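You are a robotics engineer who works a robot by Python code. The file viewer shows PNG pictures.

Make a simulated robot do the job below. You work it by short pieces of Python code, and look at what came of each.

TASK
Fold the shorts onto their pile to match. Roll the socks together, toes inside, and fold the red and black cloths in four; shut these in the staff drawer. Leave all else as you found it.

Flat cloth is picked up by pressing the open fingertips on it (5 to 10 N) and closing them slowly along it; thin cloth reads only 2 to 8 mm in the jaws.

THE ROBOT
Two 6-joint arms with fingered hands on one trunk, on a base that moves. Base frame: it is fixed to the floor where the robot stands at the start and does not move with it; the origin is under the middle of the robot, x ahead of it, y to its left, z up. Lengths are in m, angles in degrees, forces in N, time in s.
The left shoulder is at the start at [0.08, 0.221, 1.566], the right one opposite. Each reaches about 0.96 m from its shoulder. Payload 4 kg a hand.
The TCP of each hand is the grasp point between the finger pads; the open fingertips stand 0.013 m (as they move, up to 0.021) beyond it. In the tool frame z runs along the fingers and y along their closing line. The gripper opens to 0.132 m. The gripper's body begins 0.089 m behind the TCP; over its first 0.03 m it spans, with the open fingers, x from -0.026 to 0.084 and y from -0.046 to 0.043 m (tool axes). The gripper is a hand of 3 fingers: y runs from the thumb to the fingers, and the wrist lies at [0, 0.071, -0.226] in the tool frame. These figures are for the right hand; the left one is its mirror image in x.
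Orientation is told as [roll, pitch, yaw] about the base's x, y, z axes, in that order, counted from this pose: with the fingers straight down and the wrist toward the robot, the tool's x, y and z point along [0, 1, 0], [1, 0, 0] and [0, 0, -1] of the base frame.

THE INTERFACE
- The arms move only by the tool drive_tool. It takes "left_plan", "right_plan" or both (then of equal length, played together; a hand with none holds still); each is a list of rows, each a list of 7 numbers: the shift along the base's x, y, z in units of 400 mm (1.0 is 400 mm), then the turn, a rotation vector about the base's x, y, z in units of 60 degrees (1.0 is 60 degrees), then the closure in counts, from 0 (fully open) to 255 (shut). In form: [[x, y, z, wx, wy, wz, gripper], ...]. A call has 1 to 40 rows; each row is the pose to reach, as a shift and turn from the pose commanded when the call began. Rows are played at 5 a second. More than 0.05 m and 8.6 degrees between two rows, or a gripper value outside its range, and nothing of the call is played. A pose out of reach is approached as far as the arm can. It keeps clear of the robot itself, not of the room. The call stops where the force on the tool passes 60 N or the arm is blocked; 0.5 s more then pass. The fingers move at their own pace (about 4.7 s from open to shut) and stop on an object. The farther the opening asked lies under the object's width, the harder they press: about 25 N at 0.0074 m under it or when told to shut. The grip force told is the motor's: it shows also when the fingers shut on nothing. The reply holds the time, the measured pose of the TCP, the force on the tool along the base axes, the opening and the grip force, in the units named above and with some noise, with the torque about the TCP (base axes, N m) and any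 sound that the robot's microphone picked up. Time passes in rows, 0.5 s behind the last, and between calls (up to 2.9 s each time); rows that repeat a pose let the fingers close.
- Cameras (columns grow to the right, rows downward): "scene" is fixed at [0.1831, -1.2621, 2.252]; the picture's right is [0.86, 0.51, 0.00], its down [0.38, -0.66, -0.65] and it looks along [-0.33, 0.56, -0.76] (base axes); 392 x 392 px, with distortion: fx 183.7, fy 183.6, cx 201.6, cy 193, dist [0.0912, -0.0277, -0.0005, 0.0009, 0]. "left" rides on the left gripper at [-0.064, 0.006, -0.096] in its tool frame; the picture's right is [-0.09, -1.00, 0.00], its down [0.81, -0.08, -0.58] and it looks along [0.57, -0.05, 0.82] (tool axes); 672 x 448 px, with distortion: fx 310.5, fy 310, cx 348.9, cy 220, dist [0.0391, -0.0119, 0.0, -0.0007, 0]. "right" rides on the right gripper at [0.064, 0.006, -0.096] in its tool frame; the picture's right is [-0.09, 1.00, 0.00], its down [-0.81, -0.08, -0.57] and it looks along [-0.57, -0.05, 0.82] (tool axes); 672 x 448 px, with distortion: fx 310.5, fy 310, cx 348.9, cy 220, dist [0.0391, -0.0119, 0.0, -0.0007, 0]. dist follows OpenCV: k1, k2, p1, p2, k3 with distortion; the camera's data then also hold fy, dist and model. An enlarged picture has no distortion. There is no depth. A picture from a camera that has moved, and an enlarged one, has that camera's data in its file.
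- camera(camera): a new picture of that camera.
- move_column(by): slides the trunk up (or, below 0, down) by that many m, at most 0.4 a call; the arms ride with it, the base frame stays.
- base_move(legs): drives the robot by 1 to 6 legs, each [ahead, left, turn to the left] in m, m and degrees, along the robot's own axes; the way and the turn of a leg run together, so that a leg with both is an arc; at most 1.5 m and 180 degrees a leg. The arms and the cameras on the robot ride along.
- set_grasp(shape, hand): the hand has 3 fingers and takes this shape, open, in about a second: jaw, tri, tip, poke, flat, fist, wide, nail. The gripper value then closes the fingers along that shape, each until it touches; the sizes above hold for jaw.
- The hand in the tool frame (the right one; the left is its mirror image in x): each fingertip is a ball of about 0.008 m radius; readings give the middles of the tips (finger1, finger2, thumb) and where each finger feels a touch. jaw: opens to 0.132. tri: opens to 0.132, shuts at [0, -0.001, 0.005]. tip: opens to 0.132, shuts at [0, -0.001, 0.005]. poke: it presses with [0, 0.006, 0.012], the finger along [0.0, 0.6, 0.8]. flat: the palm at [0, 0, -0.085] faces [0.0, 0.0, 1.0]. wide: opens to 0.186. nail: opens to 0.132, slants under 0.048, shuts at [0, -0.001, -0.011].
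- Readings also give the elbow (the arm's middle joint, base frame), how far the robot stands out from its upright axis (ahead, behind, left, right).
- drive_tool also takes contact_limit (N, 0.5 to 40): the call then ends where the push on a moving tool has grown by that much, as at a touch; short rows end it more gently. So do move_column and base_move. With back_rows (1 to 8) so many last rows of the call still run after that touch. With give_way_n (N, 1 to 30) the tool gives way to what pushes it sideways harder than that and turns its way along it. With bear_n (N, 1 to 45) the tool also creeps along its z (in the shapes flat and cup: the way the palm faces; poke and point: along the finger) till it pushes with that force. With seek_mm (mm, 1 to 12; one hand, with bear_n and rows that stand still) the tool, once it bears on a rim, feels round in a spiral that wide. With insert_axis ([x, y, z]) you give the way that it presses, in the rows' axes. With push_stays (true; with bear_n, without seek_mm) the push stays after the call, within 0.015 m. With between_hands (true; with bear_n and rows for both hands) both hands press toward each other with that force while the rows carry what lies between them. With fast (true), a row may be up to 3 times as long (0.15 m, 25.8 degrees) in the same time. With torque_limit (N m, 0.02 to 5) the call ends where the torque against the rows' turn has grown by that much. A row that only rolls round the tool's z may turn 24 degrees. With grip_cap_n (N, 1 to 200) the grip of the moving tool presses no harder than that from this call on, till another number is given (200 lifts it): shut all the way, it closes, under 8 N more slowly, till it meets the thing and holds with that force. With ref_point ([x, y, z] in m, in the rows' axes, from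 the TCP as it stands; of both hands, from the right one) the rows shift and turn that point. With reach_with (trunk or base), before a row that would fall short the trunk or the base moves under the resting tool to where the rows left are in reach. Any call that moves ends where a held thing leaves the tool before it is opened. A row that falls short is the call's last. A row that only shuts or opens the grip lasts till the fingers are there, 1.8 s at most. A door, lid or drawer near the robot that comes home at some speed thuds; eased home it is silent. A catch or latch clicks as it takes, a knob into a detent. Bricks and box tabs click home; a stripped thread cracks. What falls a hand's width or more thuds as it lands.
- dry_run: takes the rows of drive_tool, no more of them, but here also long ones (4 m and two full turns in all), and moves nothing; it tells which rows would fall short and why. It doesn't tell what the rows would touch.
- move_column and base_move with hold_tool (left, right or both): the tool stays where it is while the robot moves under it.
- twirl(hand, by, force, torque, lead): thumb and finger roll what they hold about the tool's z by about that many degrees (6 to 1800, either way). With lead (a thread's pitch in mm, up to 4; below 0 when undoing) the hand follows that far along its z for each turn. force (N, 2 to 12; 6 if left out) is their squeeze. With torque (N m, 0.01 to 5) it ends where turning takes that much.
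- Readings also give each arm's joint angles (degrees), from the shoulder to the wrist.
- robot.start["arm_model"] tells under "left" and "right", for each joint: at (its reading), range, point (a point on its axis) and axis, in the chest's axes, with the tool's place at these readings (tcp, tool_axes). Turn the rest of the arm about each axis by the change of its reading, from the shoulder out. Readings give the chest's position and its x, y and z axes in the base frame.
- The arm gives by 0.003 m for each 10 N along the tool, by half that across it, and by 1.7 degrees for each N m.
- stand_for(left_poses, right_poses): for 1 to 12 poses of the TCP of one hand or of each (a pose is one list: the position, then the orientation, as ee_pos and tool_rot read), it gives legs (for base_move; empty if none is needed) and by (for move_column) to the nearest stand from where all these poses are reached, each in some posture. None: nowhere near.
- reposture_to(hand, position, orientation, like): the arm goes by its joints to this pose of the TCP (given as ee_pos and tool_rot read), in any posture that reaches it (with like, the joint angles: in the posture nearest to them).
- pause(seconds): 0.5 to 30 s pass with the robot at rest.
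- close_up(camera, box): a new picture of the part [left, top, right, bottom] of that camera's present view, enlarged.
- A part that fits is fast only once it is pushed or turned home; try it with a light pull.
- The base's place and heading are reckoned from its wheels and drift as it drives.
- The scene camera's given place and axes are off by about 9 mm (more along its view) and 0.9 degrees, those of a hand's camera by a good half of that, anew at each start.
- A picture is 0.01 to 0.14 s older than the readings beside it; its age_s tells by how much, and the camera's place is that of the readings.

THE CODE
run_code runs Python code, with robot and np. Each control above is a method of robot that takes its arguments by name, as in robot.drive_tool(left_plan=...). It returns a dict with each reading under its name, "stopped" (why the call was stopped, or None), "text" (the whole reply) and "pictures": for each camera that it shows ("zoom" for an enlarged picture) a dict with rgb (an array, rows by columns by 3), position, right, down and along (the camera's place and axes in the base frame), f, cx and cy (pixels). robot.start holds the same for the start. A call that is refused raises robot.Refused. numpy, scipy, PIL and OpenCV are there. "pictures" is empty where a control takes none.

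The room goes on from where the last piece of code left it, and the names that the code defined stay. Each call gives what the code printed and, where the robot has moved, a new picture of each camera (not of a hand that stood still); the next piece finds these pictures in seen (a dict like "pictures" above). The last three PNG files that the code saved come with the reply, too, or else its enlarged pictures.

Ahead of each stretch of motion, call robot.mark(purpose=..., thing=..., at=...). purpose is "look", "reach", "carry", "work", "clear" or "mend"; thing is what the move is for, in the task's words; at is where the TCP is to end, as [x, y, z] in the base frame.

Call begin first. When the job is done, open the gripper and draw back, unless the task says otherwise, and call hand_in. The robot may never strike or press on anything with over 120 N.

Request:
begin()

```text
The code runs in /workdir/runs/start0.
time: 0.0
left_ee_pos: [0.4708, 0.316, 0.8642]
left_tool_rot: [-0.2, 0.0, 0.0]
left_ft_force: [0.0, 0.0, 0.0]
left_torque: [0.0, 0.0, 0.0]
left_opening: 0.1319
left_gripper_force: 0.1
left_shape: jaw
left_fingertips: [[-0.012, 0.0741, 0.0042], [0.0122, 0.0733, 0.0047], [-0.0003, -0.0752, 0.0039]]
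left_joint angles: [11.7, 17.6, 0.0, 56.9, -8.1, -113.5, -12.4]
left_elbow: [0.226, 0.251, 1.219]
right_ee_pos: [0.401, -0.1086, 0.8477]
right_tool_rot: [-0.1, 0.1, 0.1]
right_ft_force: [0.0, 0.0, 0.0]
right_torque: [0.0, 0.0, 0.0]
right_opening: 0.1319
right_gripper_force: 0.0
right_shape: jaw
right_fingertips: [[0.0125, 0.0741, 0.0045], [-0.0121, 0.0739, 0.005], [0.001, -0.076, 0.0039]]
right_joint angles: [-16.1, 7.1, 0.0, 68.1, 11.1, -113.7, 16.9]
right_elbow: [0.161, -0.198, 1.198]
trunk travel left (down, up): [-0.818, 0.022]
robot x, y, heading: [-0.0019, -0.0006, -0.3]
stands out: [0.6, 0.29, 0.36, 0.31]
chest position: [0.0036, 0.0008, 1.5654]
chest axes: [[1.0, 0.0, -0.0023], [0.0, 1.0, -0.0005], [0.0023, 0.0005, 1.0]]
at 0 s; pictures: scene, right, left
```

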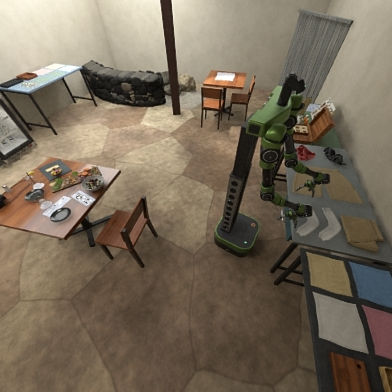

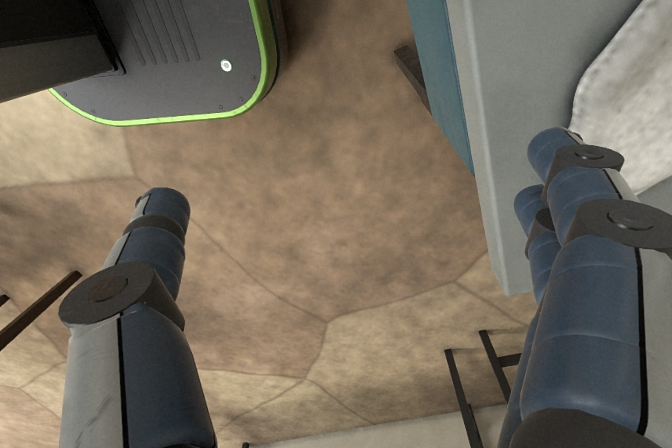

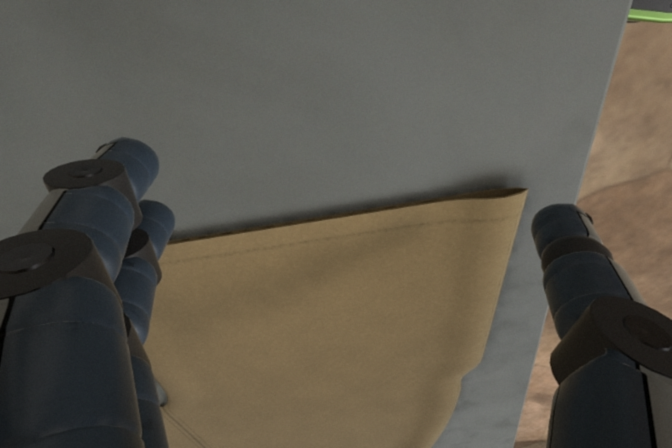

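```python
import json
from PIL import Image
print(robot.start.keys())
print({k:(v if k!='rgb' else v.shape) for k,v in robot.start['pictures']['scene'].items()})
def save(p,name): Image.fromarray(p['rgb'].astype(np.uint8)).save(name)
r=robot.close_up(camera='scene',box=[270,120,392,260]); save(r['pictures']['zoom'],'z1.png')
print({k:(v if k!='rgb' else v.shape) for k,v in r['pictures']['zoom'].items()})
r2=robot.close_up(camera='scene',box=[280,240,392,392]); save(r2['pictures']['zoom'],'z2.png')
r3=robot.close_up(camera='scene',box=[270,85,350,175]); save(r3['pictures']['zoom'],'z3.png')
print(robot.start['arm_model'])
```

```text
dict_keys(['stopped', 'text', 'time', 'left_ee_pos', 'left_tool_rot', 'left_ft_force', 'left_torque', 'left_opening', 'left_gripper_force', 'left_shape', 'left_fingertips', 'left_joint angles', 'left_elbow', 'right_ee_pos', 'right_tool_rot', 'right_ft_force', 'right_torque', 'right_opening', 'right_gripper_force', 'right_shape', 'right_fingertips', 'right_joint angles', 'right_elbow', 'trunk travel left (down, up)', 'robot x, y, heading', 'stands out', 'chest position', 'chest axes', 'pictures', 'arm_model'])
{'position': array([ 0.1831, -1.2621,  2.252 ]), 'right': array([0.8623, 0.5064, 0.    ]), 'down': array([ 0.3848, -0.6553, -0.6501]), 'along': array([-0.3292,  0.5606, -0.7599]), 'f': 183.7, 'cx': 201.6, 'cy': 193.0, 'fy': 183.6, 'dist': array([ 0.0912, -0.0277, -0.0005,  0.0009,  0.    ]), 'model': 'radial', 'age_s': 0.049, 'rgb': (392, 392, 3)}
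{'position': array([ 0.1831, -1.2621,  2.252 ]), 'right': array([0.8623, 0.5064, 0.    ]), 'down': array([ 0.3848, -0.6553, -0.6501]), 'along': array([-0.3292,  0.5606, -0.7599]), 'f': 526.1, 'cx': -153.7, 'cy': 204.1, 'age_s': 0.049, 'rgb': (392, 392, 3)}
{'left': {'at': [11.73, 17.55, 0.0, 56.93, -8.06, -113.53, -12.37], 'range': [[-107.0, 107.0], [-66.0, 124.0], [0.0, 0.0], [2.0, 147.0], [-164.0, 164.0], [-115.0, 115.0], [-172.0, 172.0]], 'point': [[0.0762, 0.22, 0.104], [0.0764, 0.2201, 0.0004], [0.1099, 0.227, -0.1068], [0.2234, 0.2506, -0.3453], [0.3168, 0.27, -0.4109], [0.5364, 0.3156, -0.4726], [0.4917, 0.3155, -0.5265]], 'axis': [[-0.0023, -0.0005, 1.0], [0.2033, -0.9791, 0.0], [0.0, 0.0, 0.0], [0.2033, -0.9791, 0.0], [-0.944, -0.196, 0.2653], [0.1649, -0.977, -0.1351], [0.6388, 0.0014, 0.7694]], 'slides': [False, False, False, False, False, False, False], 'tcp': [0.4669, 0.3152, -0.6986], 'tool_axes': [[-0.0001, 1.0, -0.0017], [1.0, 0.0001, 0.0052], [0.0052, -0.0017, -1.0]]}, 'right': {'at': [-16.05, 7.13, 0.0, 68.12, 11.1, -113.69, 16.92], 'range': [[-107.0, 107.0], [-66.0, 124.0], [0.0, 0.0], [2.0, 147.0], [-164.0, 164.0], [-115.0, 115.0], [-172.0, 172.0]], 'point': [[0.0762, -0.2216, 0.1038], [0.0764, -0.2216, 0.0002], [0.0901, -0.2177, -0.1114], [0.1582, -0.1981, -0.367], [0.2508, -0.1715, -0.4313], [0.467, -0.1093, -0.49], [0.4222, -0.1093, -0.5438]], 'axis': [[0.0023, 0.0005, -1.0], [0.2766, -0.961, 0.0002], [0.0, 0.0, 0.0], [0.2766, -0.961, 0.0002], [0.9299, 0.2676, -0.2523], [0.2247, -0.9565, -0.1862], [-0.6402, -0.0009, -0.7682]], 'slides': [False, False, False, False, False, False, False], 'tcp': [0.3971, -0.1094, -0.7158], 'tool_axes': [[-0.0011, 1.0, -0.0002], [1.0, 0.0011, 0.0033], [0.0033, -0.0002, -1.0]]}}
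at 0 s; pictures: z1.png, z2.png, z3.png
```

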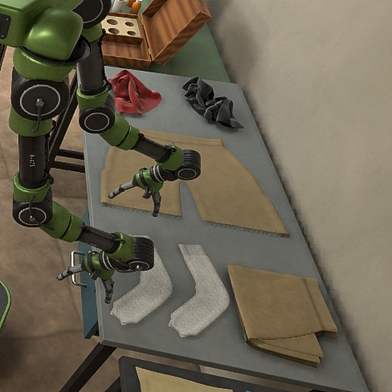

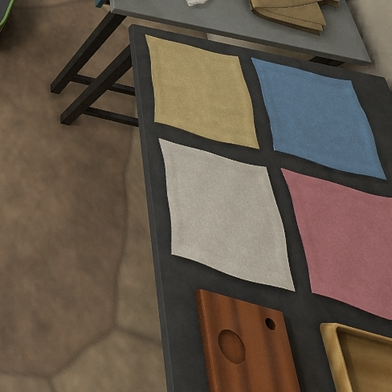

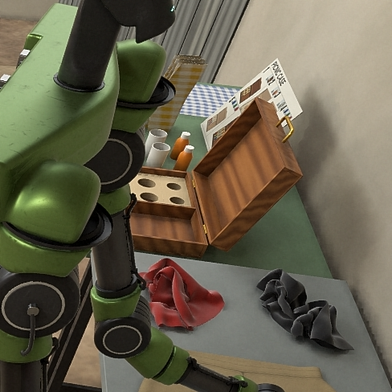

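```python
import cv2
def zoom(cam,box,name,up=2):
    p=robot.close_up(camera=cam,box=box)['pictures']['zoom']
    im=Image.fromarray(p['rgb'].astype(np.uint8))
    if up!=1: im=im.resize((im.width*up,im.height*up),Image.BICUBIC)
    im.save(name)
    p=dict(p);p['up']=up
    return p
za=zoom('scene',[330,200,392,262],'z1.png')
zb=zoom('scene',[275,190,345,260],'z2.png')
zc=zoom('scene',[290,150,370,230],'z3.png')
```

```text
at 0 s; pictures: z1.png, z2.png, z3.png
```

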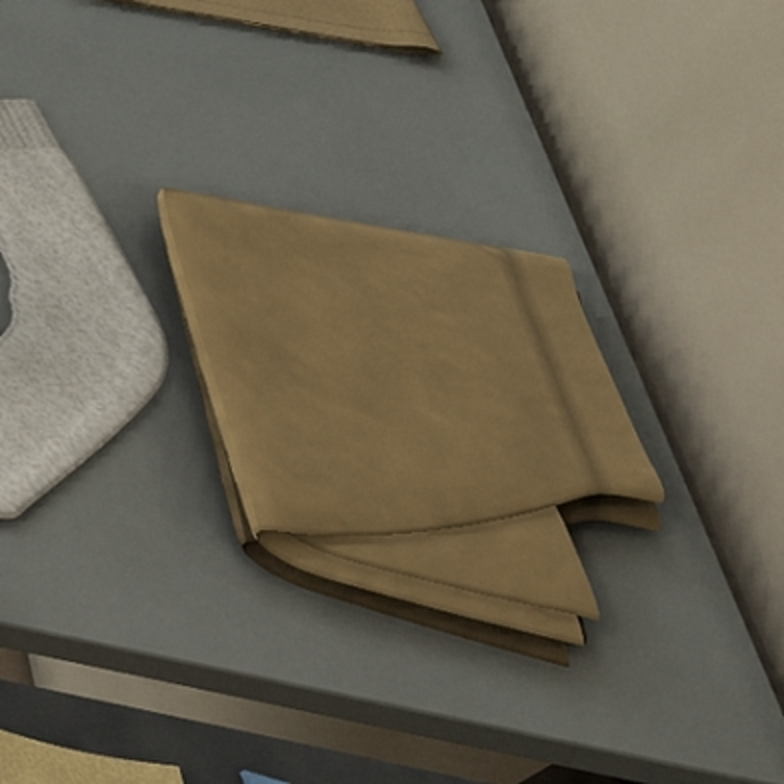

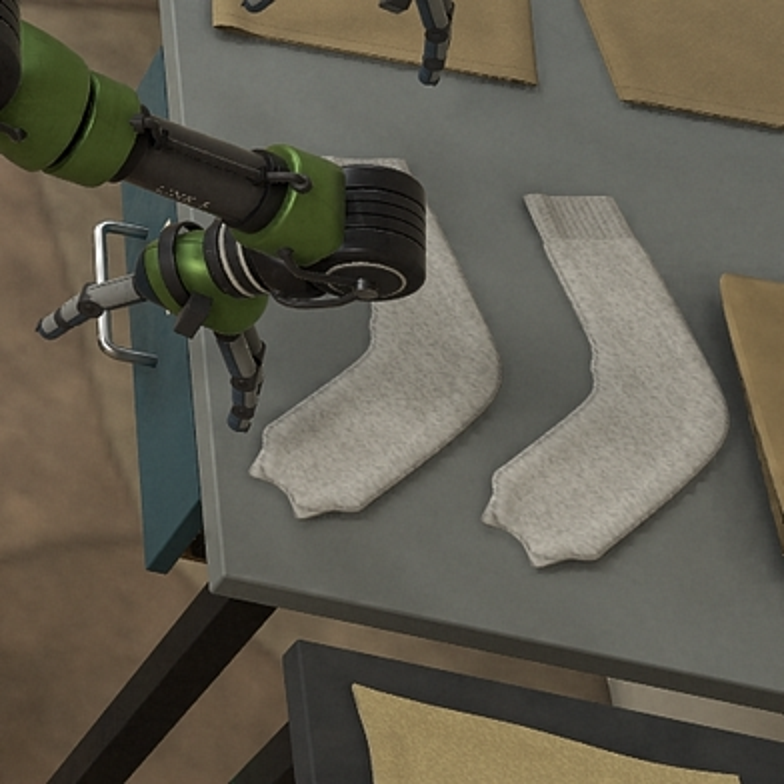

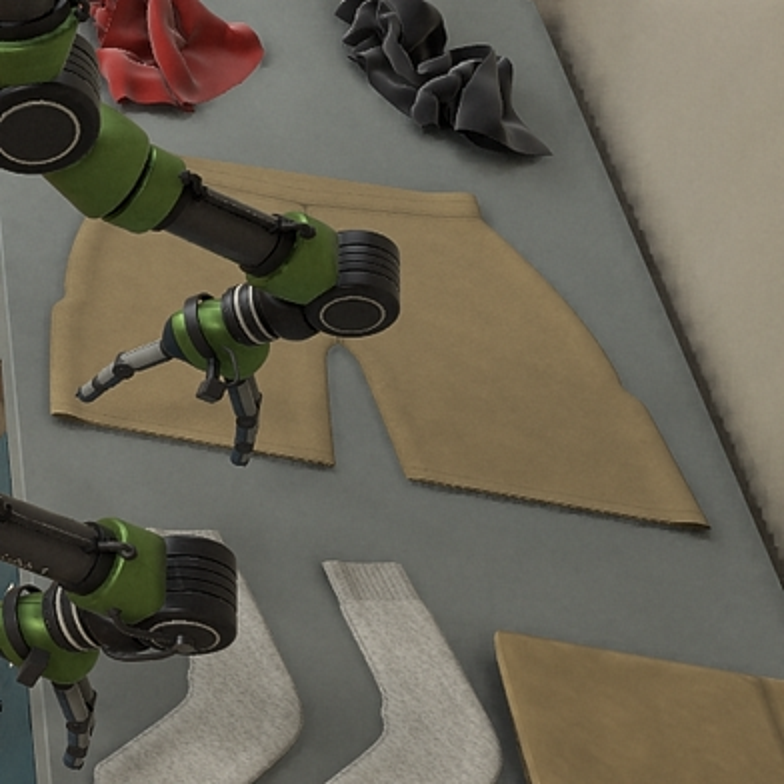

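```python
def ray(p,u,v):
    up=p.get('up',1)
    if up!=1: u=(u+0.5)/up-0.5; v=(v+0.5)/up-0.5
    fx=p['f'];fy=p.get('fy',fx)
    if 'dist' in p and p['dist'] is not None:
        K=np.array([[fx,0,p['cx']],[0,fy,p['cy']],[0,0,1.]])
        x,y=cv2.undistortPointsIter(np.array([[[u,v]]],float),K,np.array(p['dist'],float),None,None,(cv2.TERM_CRITERIA_COUNT,50,1e-9))[0,0]
    else:
        x=(u-p['cx'])/fx;y=(v-p['cy'])/fy
    d=np.array(p['along'])+x*np.array(p['right'])+y*np.array(p['down'])
    return np.array(p['position'],float),d/np.linalg.norm(d)
def onz(p,u,v,z):
    o,d=ray(p,u,v); return o+d*(z-o[2])/d[2]
def tri(*obs):
    A=np.zeros((3,3));b=np.zeros(3);R=[]
    for p,u,v in obs:
        o,d=ray(p,u,v);M=np.eye(3)-np.outer(d,d);A+=M;b+=M@o;R.append((o,M))
    X=np.linalg.solve(A,b)
    return X.round(4),[round(float(np.linalg.norm(M@(X-o))),4) for o,M in R]
def proj(p,P):
    P=np.asarray(P,float);D=P-np.array(p['position'])
    z=D@np.array(p['along']);x=D@np.array(p['right'])/z;y=D@np.array(p['down'])/z
    if 'dist' in p and p['dist'] is not None:
        k1,k2,p1,p2,k3=p['dist'];r2=x*x+y*y;s=1+k1*r2+k2*r2*r2+k3*r2**3
        x,y=x*s+2*p1*x*y+p2*(r2+2*x*x),y*s+p1*(r2+2*y*y)+2*p2*x*y
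        bad=r2>3.0
    else: bad=np.zeros_like(z,bool)
    u=x*p['f']+p['cx'];v=y*p.get('fy',p['f'])+p['cy']
    u=np.where((z<=0)|bad,-1e4,u)
    return u,v
def ortho(ps,z,xr,yr,name,s=1000,grid=0.05):
    # picture: up=+x, left=+y
    if isinstance(ps,dict): ps=[ps]
    H=int((xr[1]-xr[0])*s);W=int((yr[1]-yr[0])*s)
    X=xr[1]-(np.arange(H)+.5)/s;Y=yr[1]-(np.arange(W)+.5)/s
    P=np.stack(np.broadcast_arrays(X[:,None],Y[None,:],np.full((H,W),z)),-1)
    out=np.zeros((H,W,3),np.uint8)
    for p in ps:
        u,v=proj(p,P);h,w=p['rgb'].shape[:2]
        im=cv2.remap(p['rgb'].astype(np.uint8),u.astype(np.float32),v.astype(np.float32),cv2.INTER_CUBIC)
        m=(u>=1)&(v>=1)&(u<w-2)&(v<h-2);out[m]=im[m]
    if grid:
        ov=out.copy()
        for k in range(int(np.ceil(xr[0]/grid)),int(xr[1]/grid)+1):
            r=int((xr[1]-k*grid)*s);cv2.line(ov,(0,r),(W,r),(0,255,255),1)
        for k in range(int(np.ceil(yr[0]/grid)),int(np.floor(yr[1]/grid))+1):
            c=int((yr[1]-k*grid)*s);cv2.line(ov,(c,0),(c,H),(0,255,255),1)
        out=cv2.addWeighted(ov,.22,out,.78,0)
        st=1 if grid*s>=48 else 2
        for k in range(int(np.ceil(xr[0]/grid)),int(xr[1]/grid)+1):
            if k%st==0: cv2.putText(out,'%.2f'%(k*grid),(2,int((xr[1]-k*grid)*s)-2),0,.38,(255,255,0),1)
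        for k in range(int(np.ceil(yr[0]/grid)),int(np.floor(yr[1]/grid))+1):
            if k%st==0: cv2.putText(out,'%.2f'%(k*grid),(int((yr[1]-k*grid)*s)+1,11),0,.38,(255,255,0),1)
    Image.fromarray(out).save(name);return out
S0=robot.start['pictures']
print(tri((S0['left'],527,189),(zc,52,413)))
print(tri((S0['right'],505,296),(zb,210,590)))
print(tri((S0['right'],572,125),(zb,250,468)))
for k in ('left','right'): print({a:b for a,b in S0[k].items() if a!='rgb'})
```

```text
(array([0.3496, 0.3399, 0.7655]), [0.0104, 0.0104])
(array([ 0.4976, -0.2509,  0.7701]), [0.0151, 0.0151])
(array([ 0.5046, -0.1192,  0.7654]), [0.0197, 0.0197])
{'position': array([0.4766, 0.2523, 0.9608]), 'right': array([-9.957e-01, -9.270e-02,  3.000e-04]), 'down': array([-0.0758,  0.816 ,  0.5731]), 'along': array([-0.0534,  0.5705, -0.8196]), 'f': 310.5, 'cx': 348.9, 'cy': 220.0, 'fy': 310.0, 'dist': array([ 0.0391, -0.0119,  0.    , -0.0007,  0.    ]), 'model': 'radial', 'age_s': 0.02}
{'position': array([ 0.4066, -0.0454,  0.9431]), 'right': array([ 0.9958, -0.0917, -0.0019]), 'down': array([-0.0739, -0.8141,  0.576 ]), 'along': array([-0.0543, -0.5735, -0.8174]), 'f': 310.5, 'cx': 348.9, 'cy': 220.0, 'fy': 310.0, 'dist': array([ 0.0391, -0.0119,  0.    , -0.0007,  0.    ]), 'model': 'radial', 'age_s': 0.024}
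at 0 s; pictures: none, as the robot has not moved
```

```python
from scipy.spatial.transform import Rotation as Rot
R0=np.array([[0,1,0],[1,0,0],[0,0,-1.]]).T
def Rtool(rpy): return Rot.from_euler('xyz',rpy,degrees=True).as_matrix()@R0
def tips(r,h):
    return np.array(r[h+'_ee_pos'])+np.array(r[h+'_fingertips'])@Rtool(r[h+'_tool_rot']).T
zl=zoom('scene',[293,178,323,208],'z1.png')
zr=zoom('scene',[275,205,305,235],'z2.png')
for h,p in (('left',zl),('right',zr)):
    T=tips(robot.start,h);u,v=proj(p,T);print(h,T.round(4),u*2,v*2)
    u,v=proj(S0[h],T);print(u,v)
```

```text
left [[0.5449 0.304  0.86  ]
 [0.5441 0.3282 0.8595]
 [0.3956 0.3157 0.8603]] [614.18980814 621.91079514 203.89771112] [440.07334135 397.40485633 267.57359842]
[136.64278761 158.3867474  539.99261481] [159.66223423 216.73635538 220.68219243]
right [[ 0.4751 -0.096   0.843 ]
 [ 0.4749 -0.1206  0.8426]
 [ 0.325  -0.1077  0.8439]] [620.4444229  603.36818002 162.54963391] [479.09389194 534.93555614 311.70904042]
[563.85565988 543.03486318 153.08034127] [156.73069866 215.51580614 219.11838194]
at 0 s; pictures: z1.png, z2.png
```

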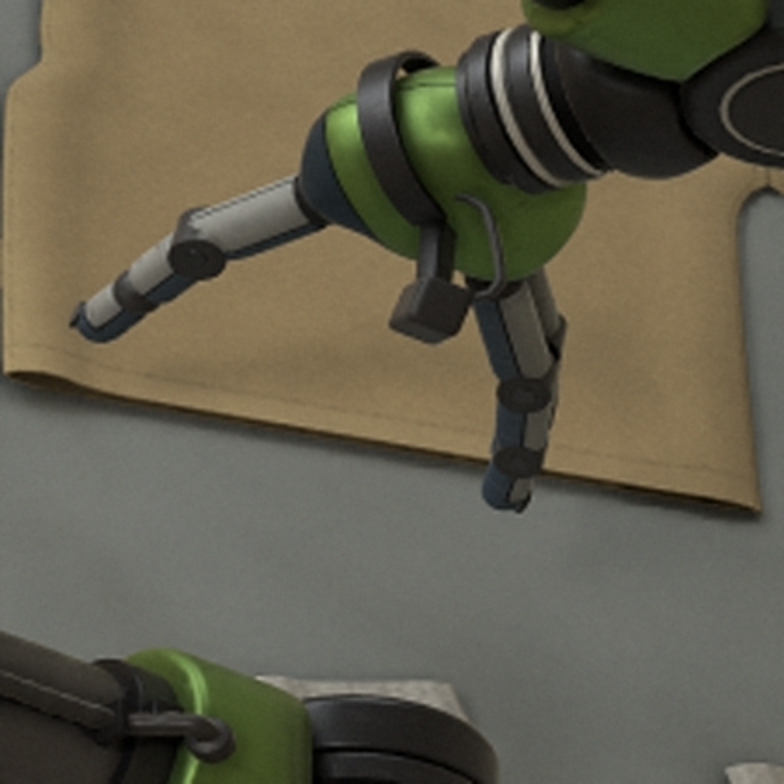

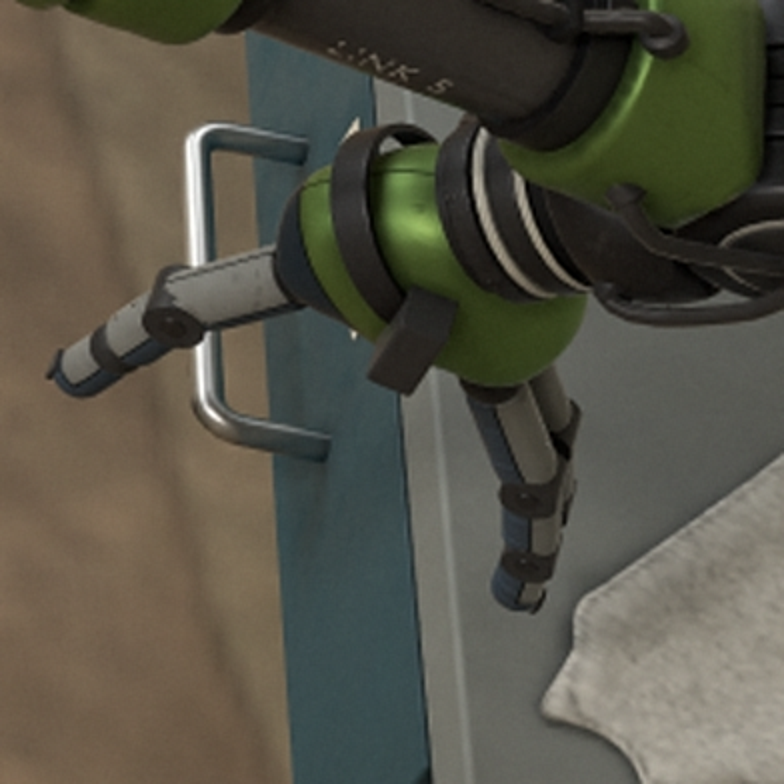

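```python
from scipy.optimize import least_squares
def corr(p,w,t):
    q=dict(p);M=Rot.from_rotvec(w).as_matrix()
    for k in('right','down','along'): q[k]=M@np.array(p[k])
    q['position']=np.array(p['position'])+t
    return q
TL=tips(robot.start,'left');TR=tips(robot.start,'right')
obsS=[(zl,TL[0],506,487),(zl,TL[2],97,320),(zr,TR[1],516,587),(zr,TR[2],76,372)]
def fitS():
    def res(x):
        r=[]
        for p,P,u,v in obsS:
            o,d=ray(corr(p,x[:3],x[3:]),u,v);e=np.cross(d,P-o);r+=list(e/0.0015)
        return np.r_[r,x[:3]/np.radians(.7),x[3:]/0.009]
    s=least_squares(res,np.zeros(6));print(np.degrees(s.x[:3]),s.x[3:],s.fun.round(1));return s.x
xS=fitS()
def cs(p): return corr(p,xS[:3],xS[3:])
print(tri((S0['left'],527,189),(cs(zc),52,413)))
print(tri((S0['right'],505,296),(cs(zb),210,590)))
print(tri((S0['right'],572,125),(cs(zb),250,468)))
def scene_tiles(x0=270,x1=392,y0=125,y1=265,n=62):
    ps=[]
    xs=np.linspace(x0,x1-n,int(np.ceil((x1-x0-4)/(n-4))));ys=np.linspace(y0,y1-n,int(np.ceil((y1-y0-4)/(n-4))))
    for x in xs:
        for y in ys:
            ps.append(robot.close_up(camera='scene',box=[int(x),int(y),int(x)+n,int(y)+n])['pictures']['zoom'])
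    return ps
T0=scene_tiles()
_=ortho([cs(p) for p in T0],0.765,(0.2,1.2),(-0.45,1.25),'o1.png',s=800)
```

```text
[ 0.78143369  0.17569872 -1.07574066] [0.00091096 0.00774089 0.00192822] [-0.3  0.1  0.  -0.1 -0.2 -0.3 -0.   0.1  0.   0.5  0.2  0.2  1.1  0.3
 -1.5  0.1  0.9  0.2]
(array([0.3759, 0.3239, 0.8147]), [0.0013, 0.0013])
(array([ 0.5012, -0.2343,  0.7856]), [0.0033, 0.0033])
(array([ 0.5083, -0.109 ,  0.7845]), [0.005, 0.005])
at 0 s; pictures: o1.png
```

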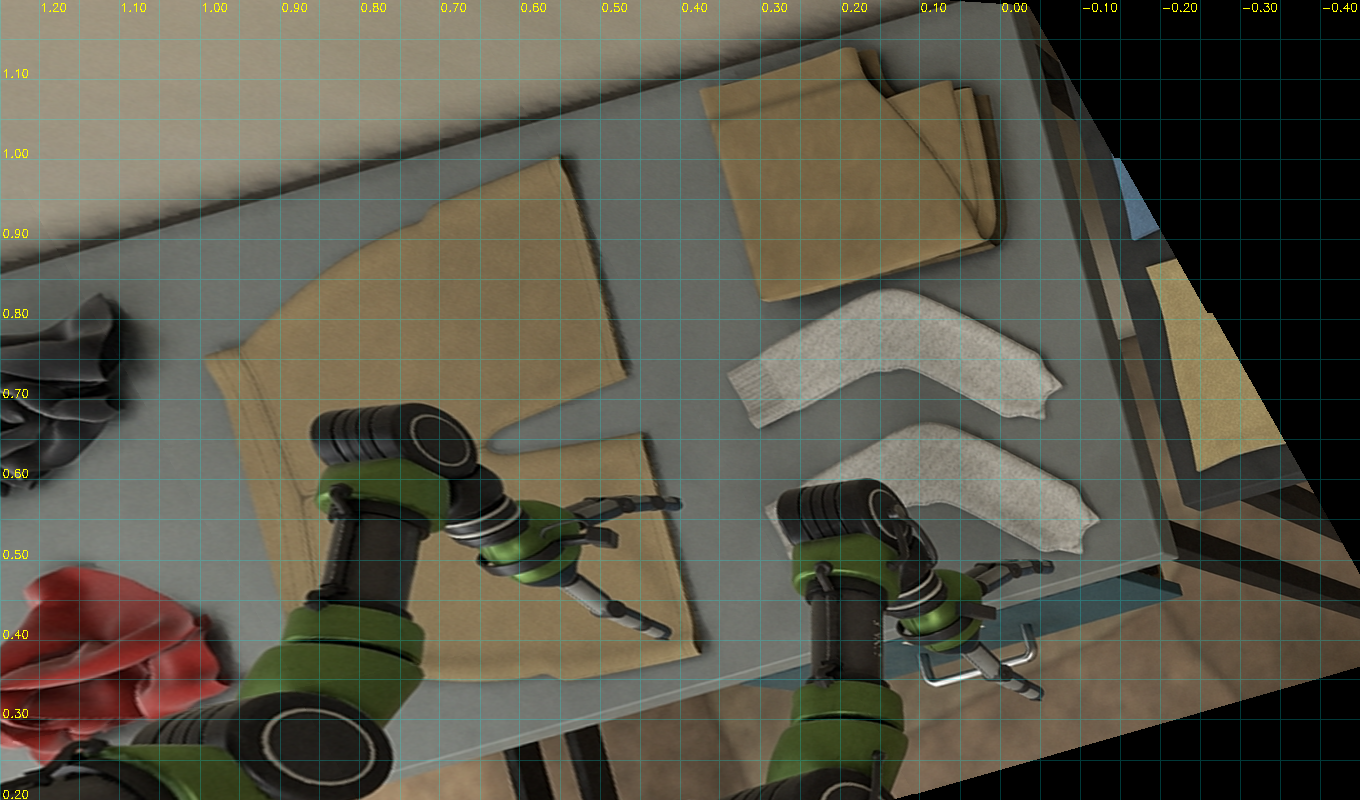

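```python
for z in (0.76,0.77,0.78,0.79,0.80,0.81):
    a=[onz(S0['left'],632,2,z),onz(S0['left'],581,195,z),onz(S0['left'],518,445,z)]
    b=[onz(S0['right'],467,2,z),onz(S0['right'],527,290,z)]
    c=[onz(cs(zb),224,578,z),onz(cs(zb),176,2,z),onz(cs(zc),2,200,z)]
    n=np.array([np.cos(np.radians(15)),np.sin(np.radians(15))])
    f=lambda L:[(round(p[:2]@n,3),round(p[1],3)) for p in L]
    print(z,f(a),f(b),f(c))
    print('   corner',onz(S0['left'],527,189,z).round(3),onz(cs(zc),52,413,z).round(3),'toe',onz(S0['right'],572,125,z).round(3),onz(cs(zb),250,468,z).round(3))
z4=zoom('scene',[262,225,332,295],'z1.png')
z5=zoom('scene',[285,135,355,180],'z2.png')
z6=zoom('right',[380,0,672,320],'z3.png',up=1)
```

```text
0.76 [(np.float64(0.381), np.float64(0.241)), (np.float64(0.377), np.float64(0.354)), (np.float64(0.364), np.float64(0.788))] [(np.float64(0.433), np.float64(-0.052)), (np.float64(0.452), np.float64(-0.26))] [(np.float64(0.441), np.float64(-0.202)), (np.float64(0.435), np.float64(0.394)), (np.float64(0.432), np.float64(0.707))]
   corner [0.337 0.352 0.76 ] [0.384 0.382 0.76 ] toe [ 0.53  -0.118  0.76 ] [ 0.509 -0.093  0.76 ]
0.77 [(np.float64(0.388), np.float64(0.241)), (np.float64(0.384), np.float64(0.349)), (np.float64(0.372), np.float64(0.761))] [(np.float64(0.43), np.float64(-0.052)), (np.float64(0.448), np.float64(-0.248))] [(np.float64(0.437), np.float64(-0.209)), (np.float64(0.432), np.float64(0.383)), (np.float64(0.428), np.float64(0.694))]
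   corner [0.344 0.348 0.77 ] [0.382 0.371 0.77 ] toe [ 0.524 -0.114  0.77 ] [ 0.507 -0.101  0.77 ]
0.78 [(np.float64(0.395), np.float64(0.242)), (np.float64(0.392), np.float64(0.344)), (np.float64(0.38), np.float64(0.734))] [(np.float64(0.427), np.float64(-0.052)), (np.float64(0.444), np.float64(-0.236))] [(np.float64(0.433), np.float64(-0.216)), (np.float64(0.428), np.float64(0.372)), (np.float64(0.425), np.float64(0.681))]
   corner [0.35  0.343 0.78 ] [0.381 0.36  0.78 ] toe [ 0.517 -0.11   0.78 ] [ 0.505 -0.109  0.78 ]
0.79 [(np.float64(0.403), np.float64(0.243)), (np.float64(0.399), np.float64(0.339)), (np.float64(0.388), np.float64(0.708))] [(np.float64(0.424), np.float64(-0.051)), (np.float64(0.44), np.float64(-0.224))] [(np.float64(0.429), np.float64(-0.223)), (np.float64(0.424), np.float64(0.361)), (np.float64(0.421), np.float64(0.668))]
   corner [0.357 0.338 0.79 ] [0.38  0.349 0.79 ] toe [ 0.51  -0.106  0.79 ] [ 0.502 -0.117  0.79 ]
0.8 [(np.float64(0.41), np.float64(0.243)), (np.float64(0.407), np.float64(0.334)), (np.float64(0.397), np.float64(0.681))] [(np.float64(0.422), np.float64(-0.051)), (np.float64(0.437), np.float64(-0.213))] [(np.float64(0.425), np.float64(-0.231)), (np.float64(0.42), np.float64(0.35)), (np.float64(0.417), np.float64(0.655))]
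   corner [0.364 0.333 0.8  ] [0.378 0.338 0.8  ] toe [ 0.503 -0.102  0.8  ] [ 0.5   -0.124  0.8  ]
0.81 [(np.float64(0.417), np.float64(0.244)), (np.float64(0.414), np.float64(0.329)), (np.float64(0.405), np.float64(0.654))] [(np.float64(0.419), np.float64(-0.05)), (np.float64(0.433), np.float64(-0.201))] [(np.float64(0.421), np.float64(-0.238)), (np.float64(0.416), np.float64(0.339)), (np.float64(0.413), np.float64(0.642))]
   corner [0.371 0.328 0.81 ] [0.377 0.327 0.81 ] toe [ 0.497 -0.098  0.81 ] [ 0.498 -0.132  0.81 ]
at 0 s; pictures: z1.png, z2.png, z3.png
```

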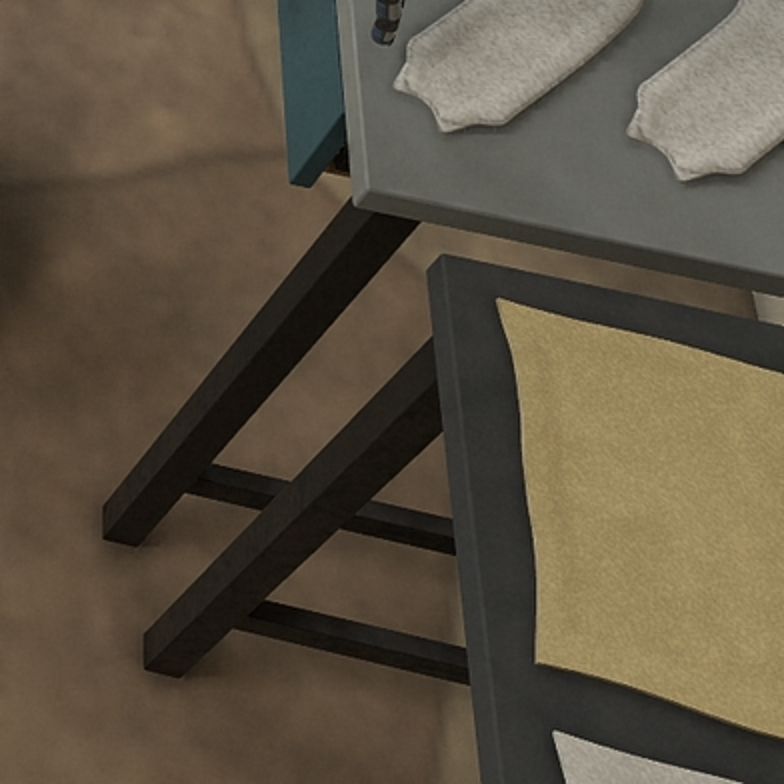

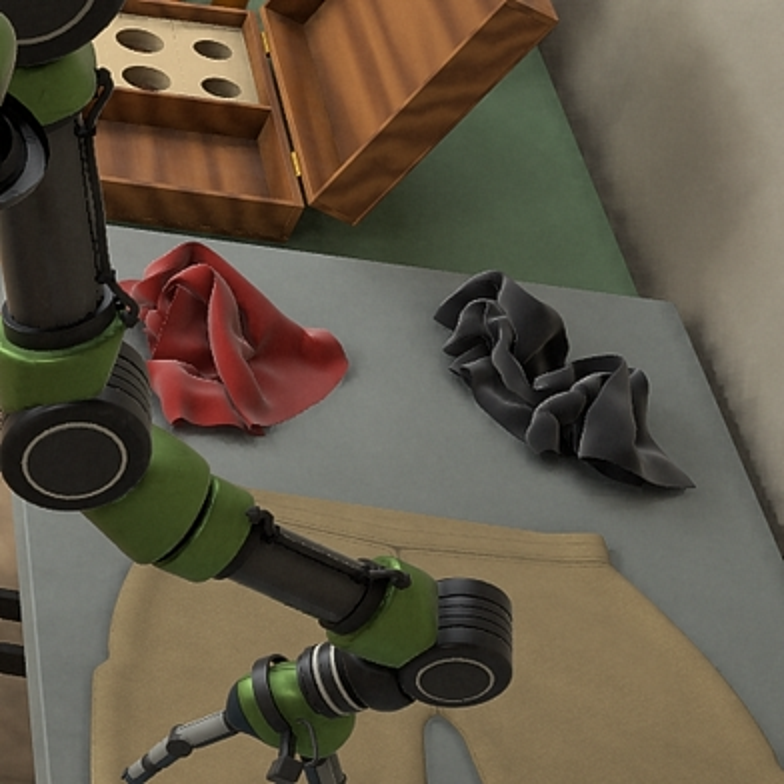

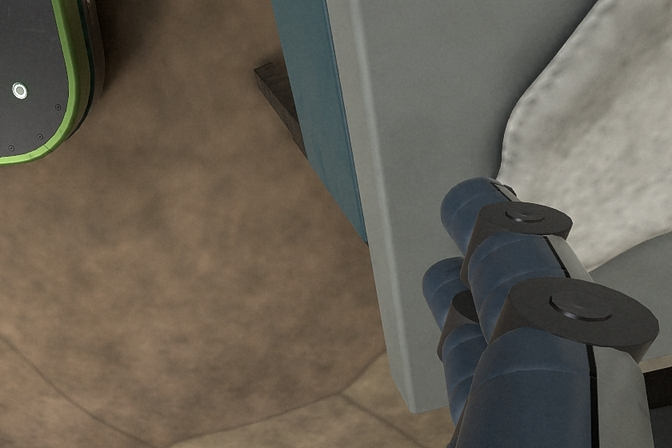

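```python
TH=np.radians(14.5);ZT=0.81
def Rz(a): return Rot.from_euler('z',a).as_matrix()
def T2B(P): return np.asarray(P,float)@Rz(TH).T
def B2T(P): return np.asarray(P,float)@Rz(TH)
def pT(p):
    q=dict(p)
    for k in('right','down','along','position'): q[k]=B2T(p[k])
    return q
def orthoT(ps,z,xr,yr,name,s=1000,grid=0.05):
    if isinstance(ps,dict): ps=[ps]
    return ortho([pT(p) for p in ps],z,xr,yr,name,s,grid)
_=orthoT([cs(p) for p in T0],ZT,(0.3,1.25),(-0.5,1.35),'o1.png',s=800)
_=orthoT([cs(p) for p in T0],ZT,(0.35,1.2),(-0.45,0.25),'o2.png',s=1300)
print(B2T(robot.start['left_ee_pos']),B2T(robot.start['right_ee_pos']))
```

```text
[0.53492399 0.18805575 0.8642    ] [ 0.36103594 -0.20554322  0.8477    ]
at 0 s; pictures: o1.png, o2.png
```

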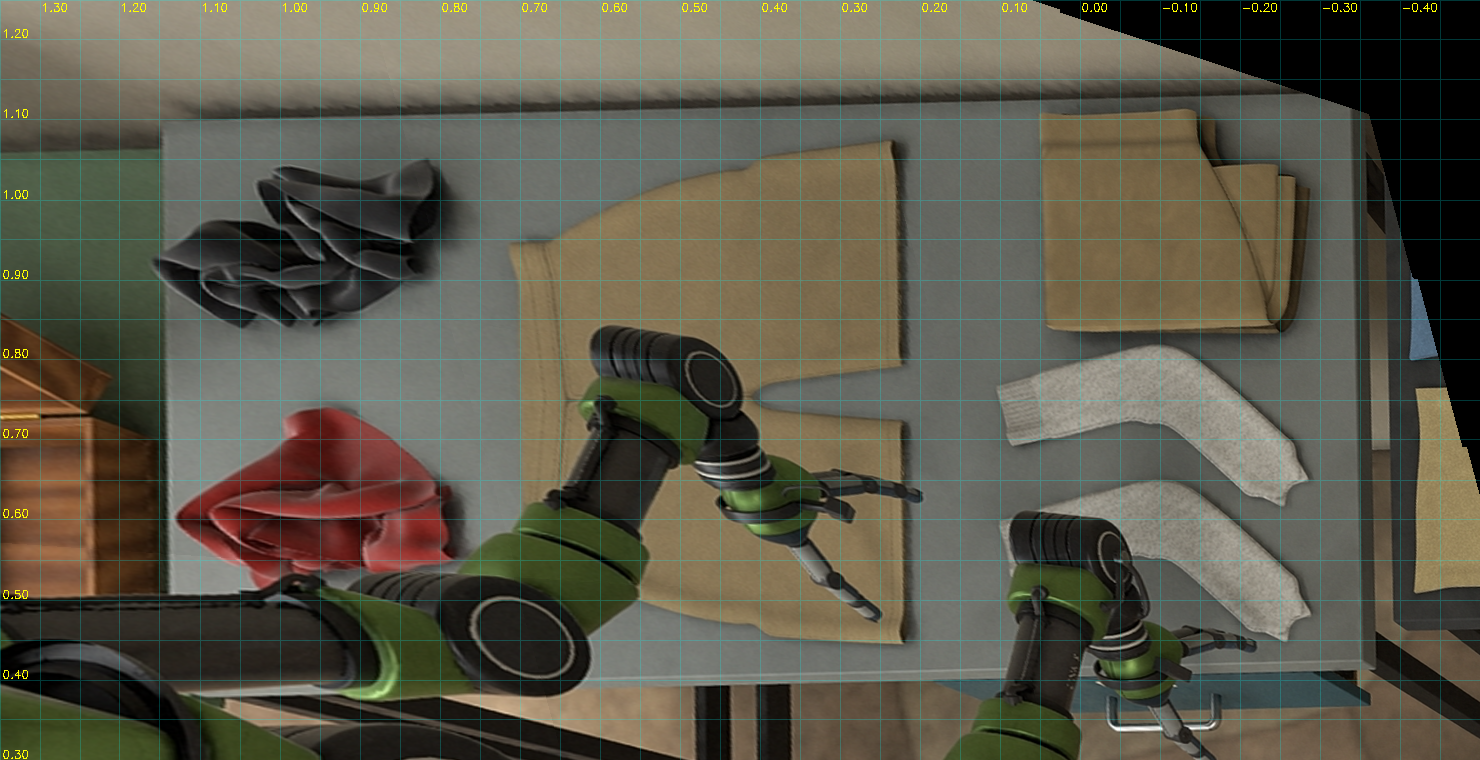

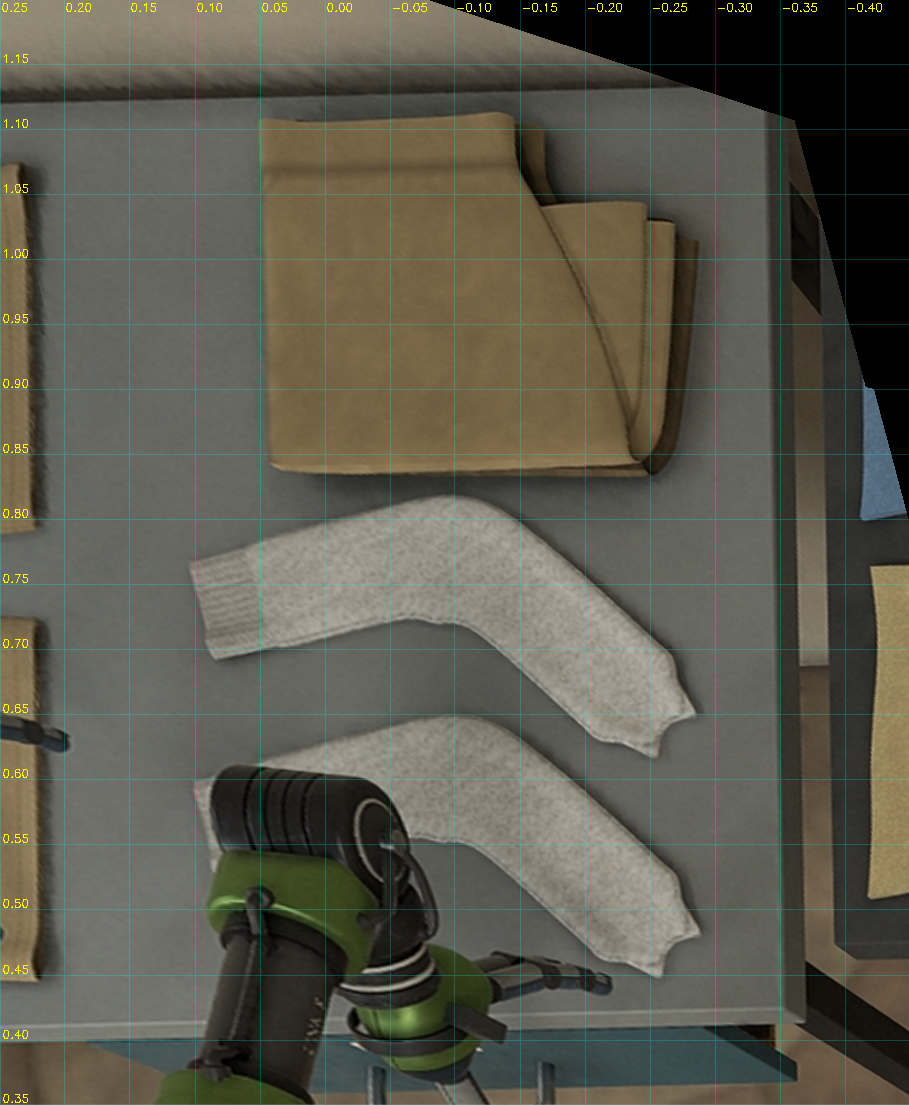

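```python
import time
AM=robot.start['arm_model']
JI=[0,1,3,4,5,6]
def fk(h,q,full=False):
    m=AM[h];R=np.eye(3);t=np.zeros(3);pts=[];axs=[]
    for k,i in enumerate(JI):
        a=np.array(m['axis'][i]);a=a/np.linalg.norm(a);p=np.array(m['point'][i])
        pts.append(R@p+t);axs.append(R@a)
        an=np.radians(q[k]-m['at'][i]);K=np.array([[0,-a[2],a[1]],[a[2],0,-a[0]],[-a[1],a[0],0]])
        Ri=np.eye(3)+np.sin(an)*K+(1-np.cos(an))*K@K
        t=R@(p-Ri@p)+t;R=R@Ri
    P=R@np.array(m['tcp'])+t;M=R@np.array(m['tool_axes']).T
    return (P,M,np.array(pts),np.array(axs)) if full else (P,M)
def lims(h): return np.array([AM[h]['range'][i] for i in JI])
def ik(h,P,M,q0,it=60):
    q=np.array(q0,float);L=lims(h)
    for _ in range(it):
        p,m,pts,ax=fk(h,q,True)
        e=np.r_[P-p,0.2*Rot.from_matrix(M@m.T).as_rotvec()]
        if np.linalg.norm(e)<1e-4: break
        J=np.vstack([np.cross(ax,p-pts).T,0.2*ax.T])
        d=J.T@np.linalg.solve(J@J.T+1e-4*np.eye(6),e)
        d=np.degrees(d);d*=min(1,20/np.abs(d).max())
        q=np.clip(q+d,L[:,0],L[:,1])
    return q,np.linalg.norm(e)
Q0={h:np.array(AM[h]['at'])[JI] for h in AM}
# feasibility over yaw, right hand, relative to chest
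for dz in (-0.755,-0.65,-0.55):
  for x in (0.35,0.5,0.65,0.8):
    s=''
    for sg in (1,-1):
        q=Q0['right'].copy()
        out=[]
        for yaw in range(0,181,15):
            q,e=ik('right',np.array([x,-0.2,dz]),Rtool([0,0,sg*yaw]),q)
            if e<1e-3: out.append(sg*yaw)
        s+=str(out)
    print(dz,x,s)
zw=zoom('scene',[200,20,392,200],'z1.png')
zw2=zoom('scene',[340,230,392,282],'z2.png')
```

```text
-0.755 0.35 [0, 15, 30, 45, 60, 75, 90, 105, 120, 135, 150, 165, 180][0, -15, -30, -45, -60, -75, -90, -105, -120, -135, -150, -165]
-0.755 0.5 [30, 45, 60, 75, 90, 105, 120, 135, 150, 165][-30]
-0.755 0.65 [][]
-0.755 0.8 [][]
-0.65 0.35 [75, 90, 105, 120, 135, 150, 165, 180][-60, -75, -90, -105, -120, -135, -150, -165]
-0.65 0.5 [60, 75, 90, 105, 120, 135, 150, 165][-45, -60, -75, -90, -105, -120, -135, -150, -165]
-0.65 0.65 [90, 105, 120, 135, 150, 165][]
-0.65 0.8 [][]
-0.55 0.35 [90, 105, 120, 135, 150, 165][-90, -105, -120, -135, -150, -165]
-0.55 0.5 [90, 105, 120, 135, 150, 165][-75, -90, -105, -120, -135, -150, -165]
-0.55 0.65 [0, 15, 30, 45, 60, 75, 90, 105, 120, 135, 150, 165][0, -15, -30, -45, -60, -75, -90, -105, -120, -135, -150, -165]
-0.55 0.8 [][]
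at 0 s; pictures: z1.png, z2.png
```

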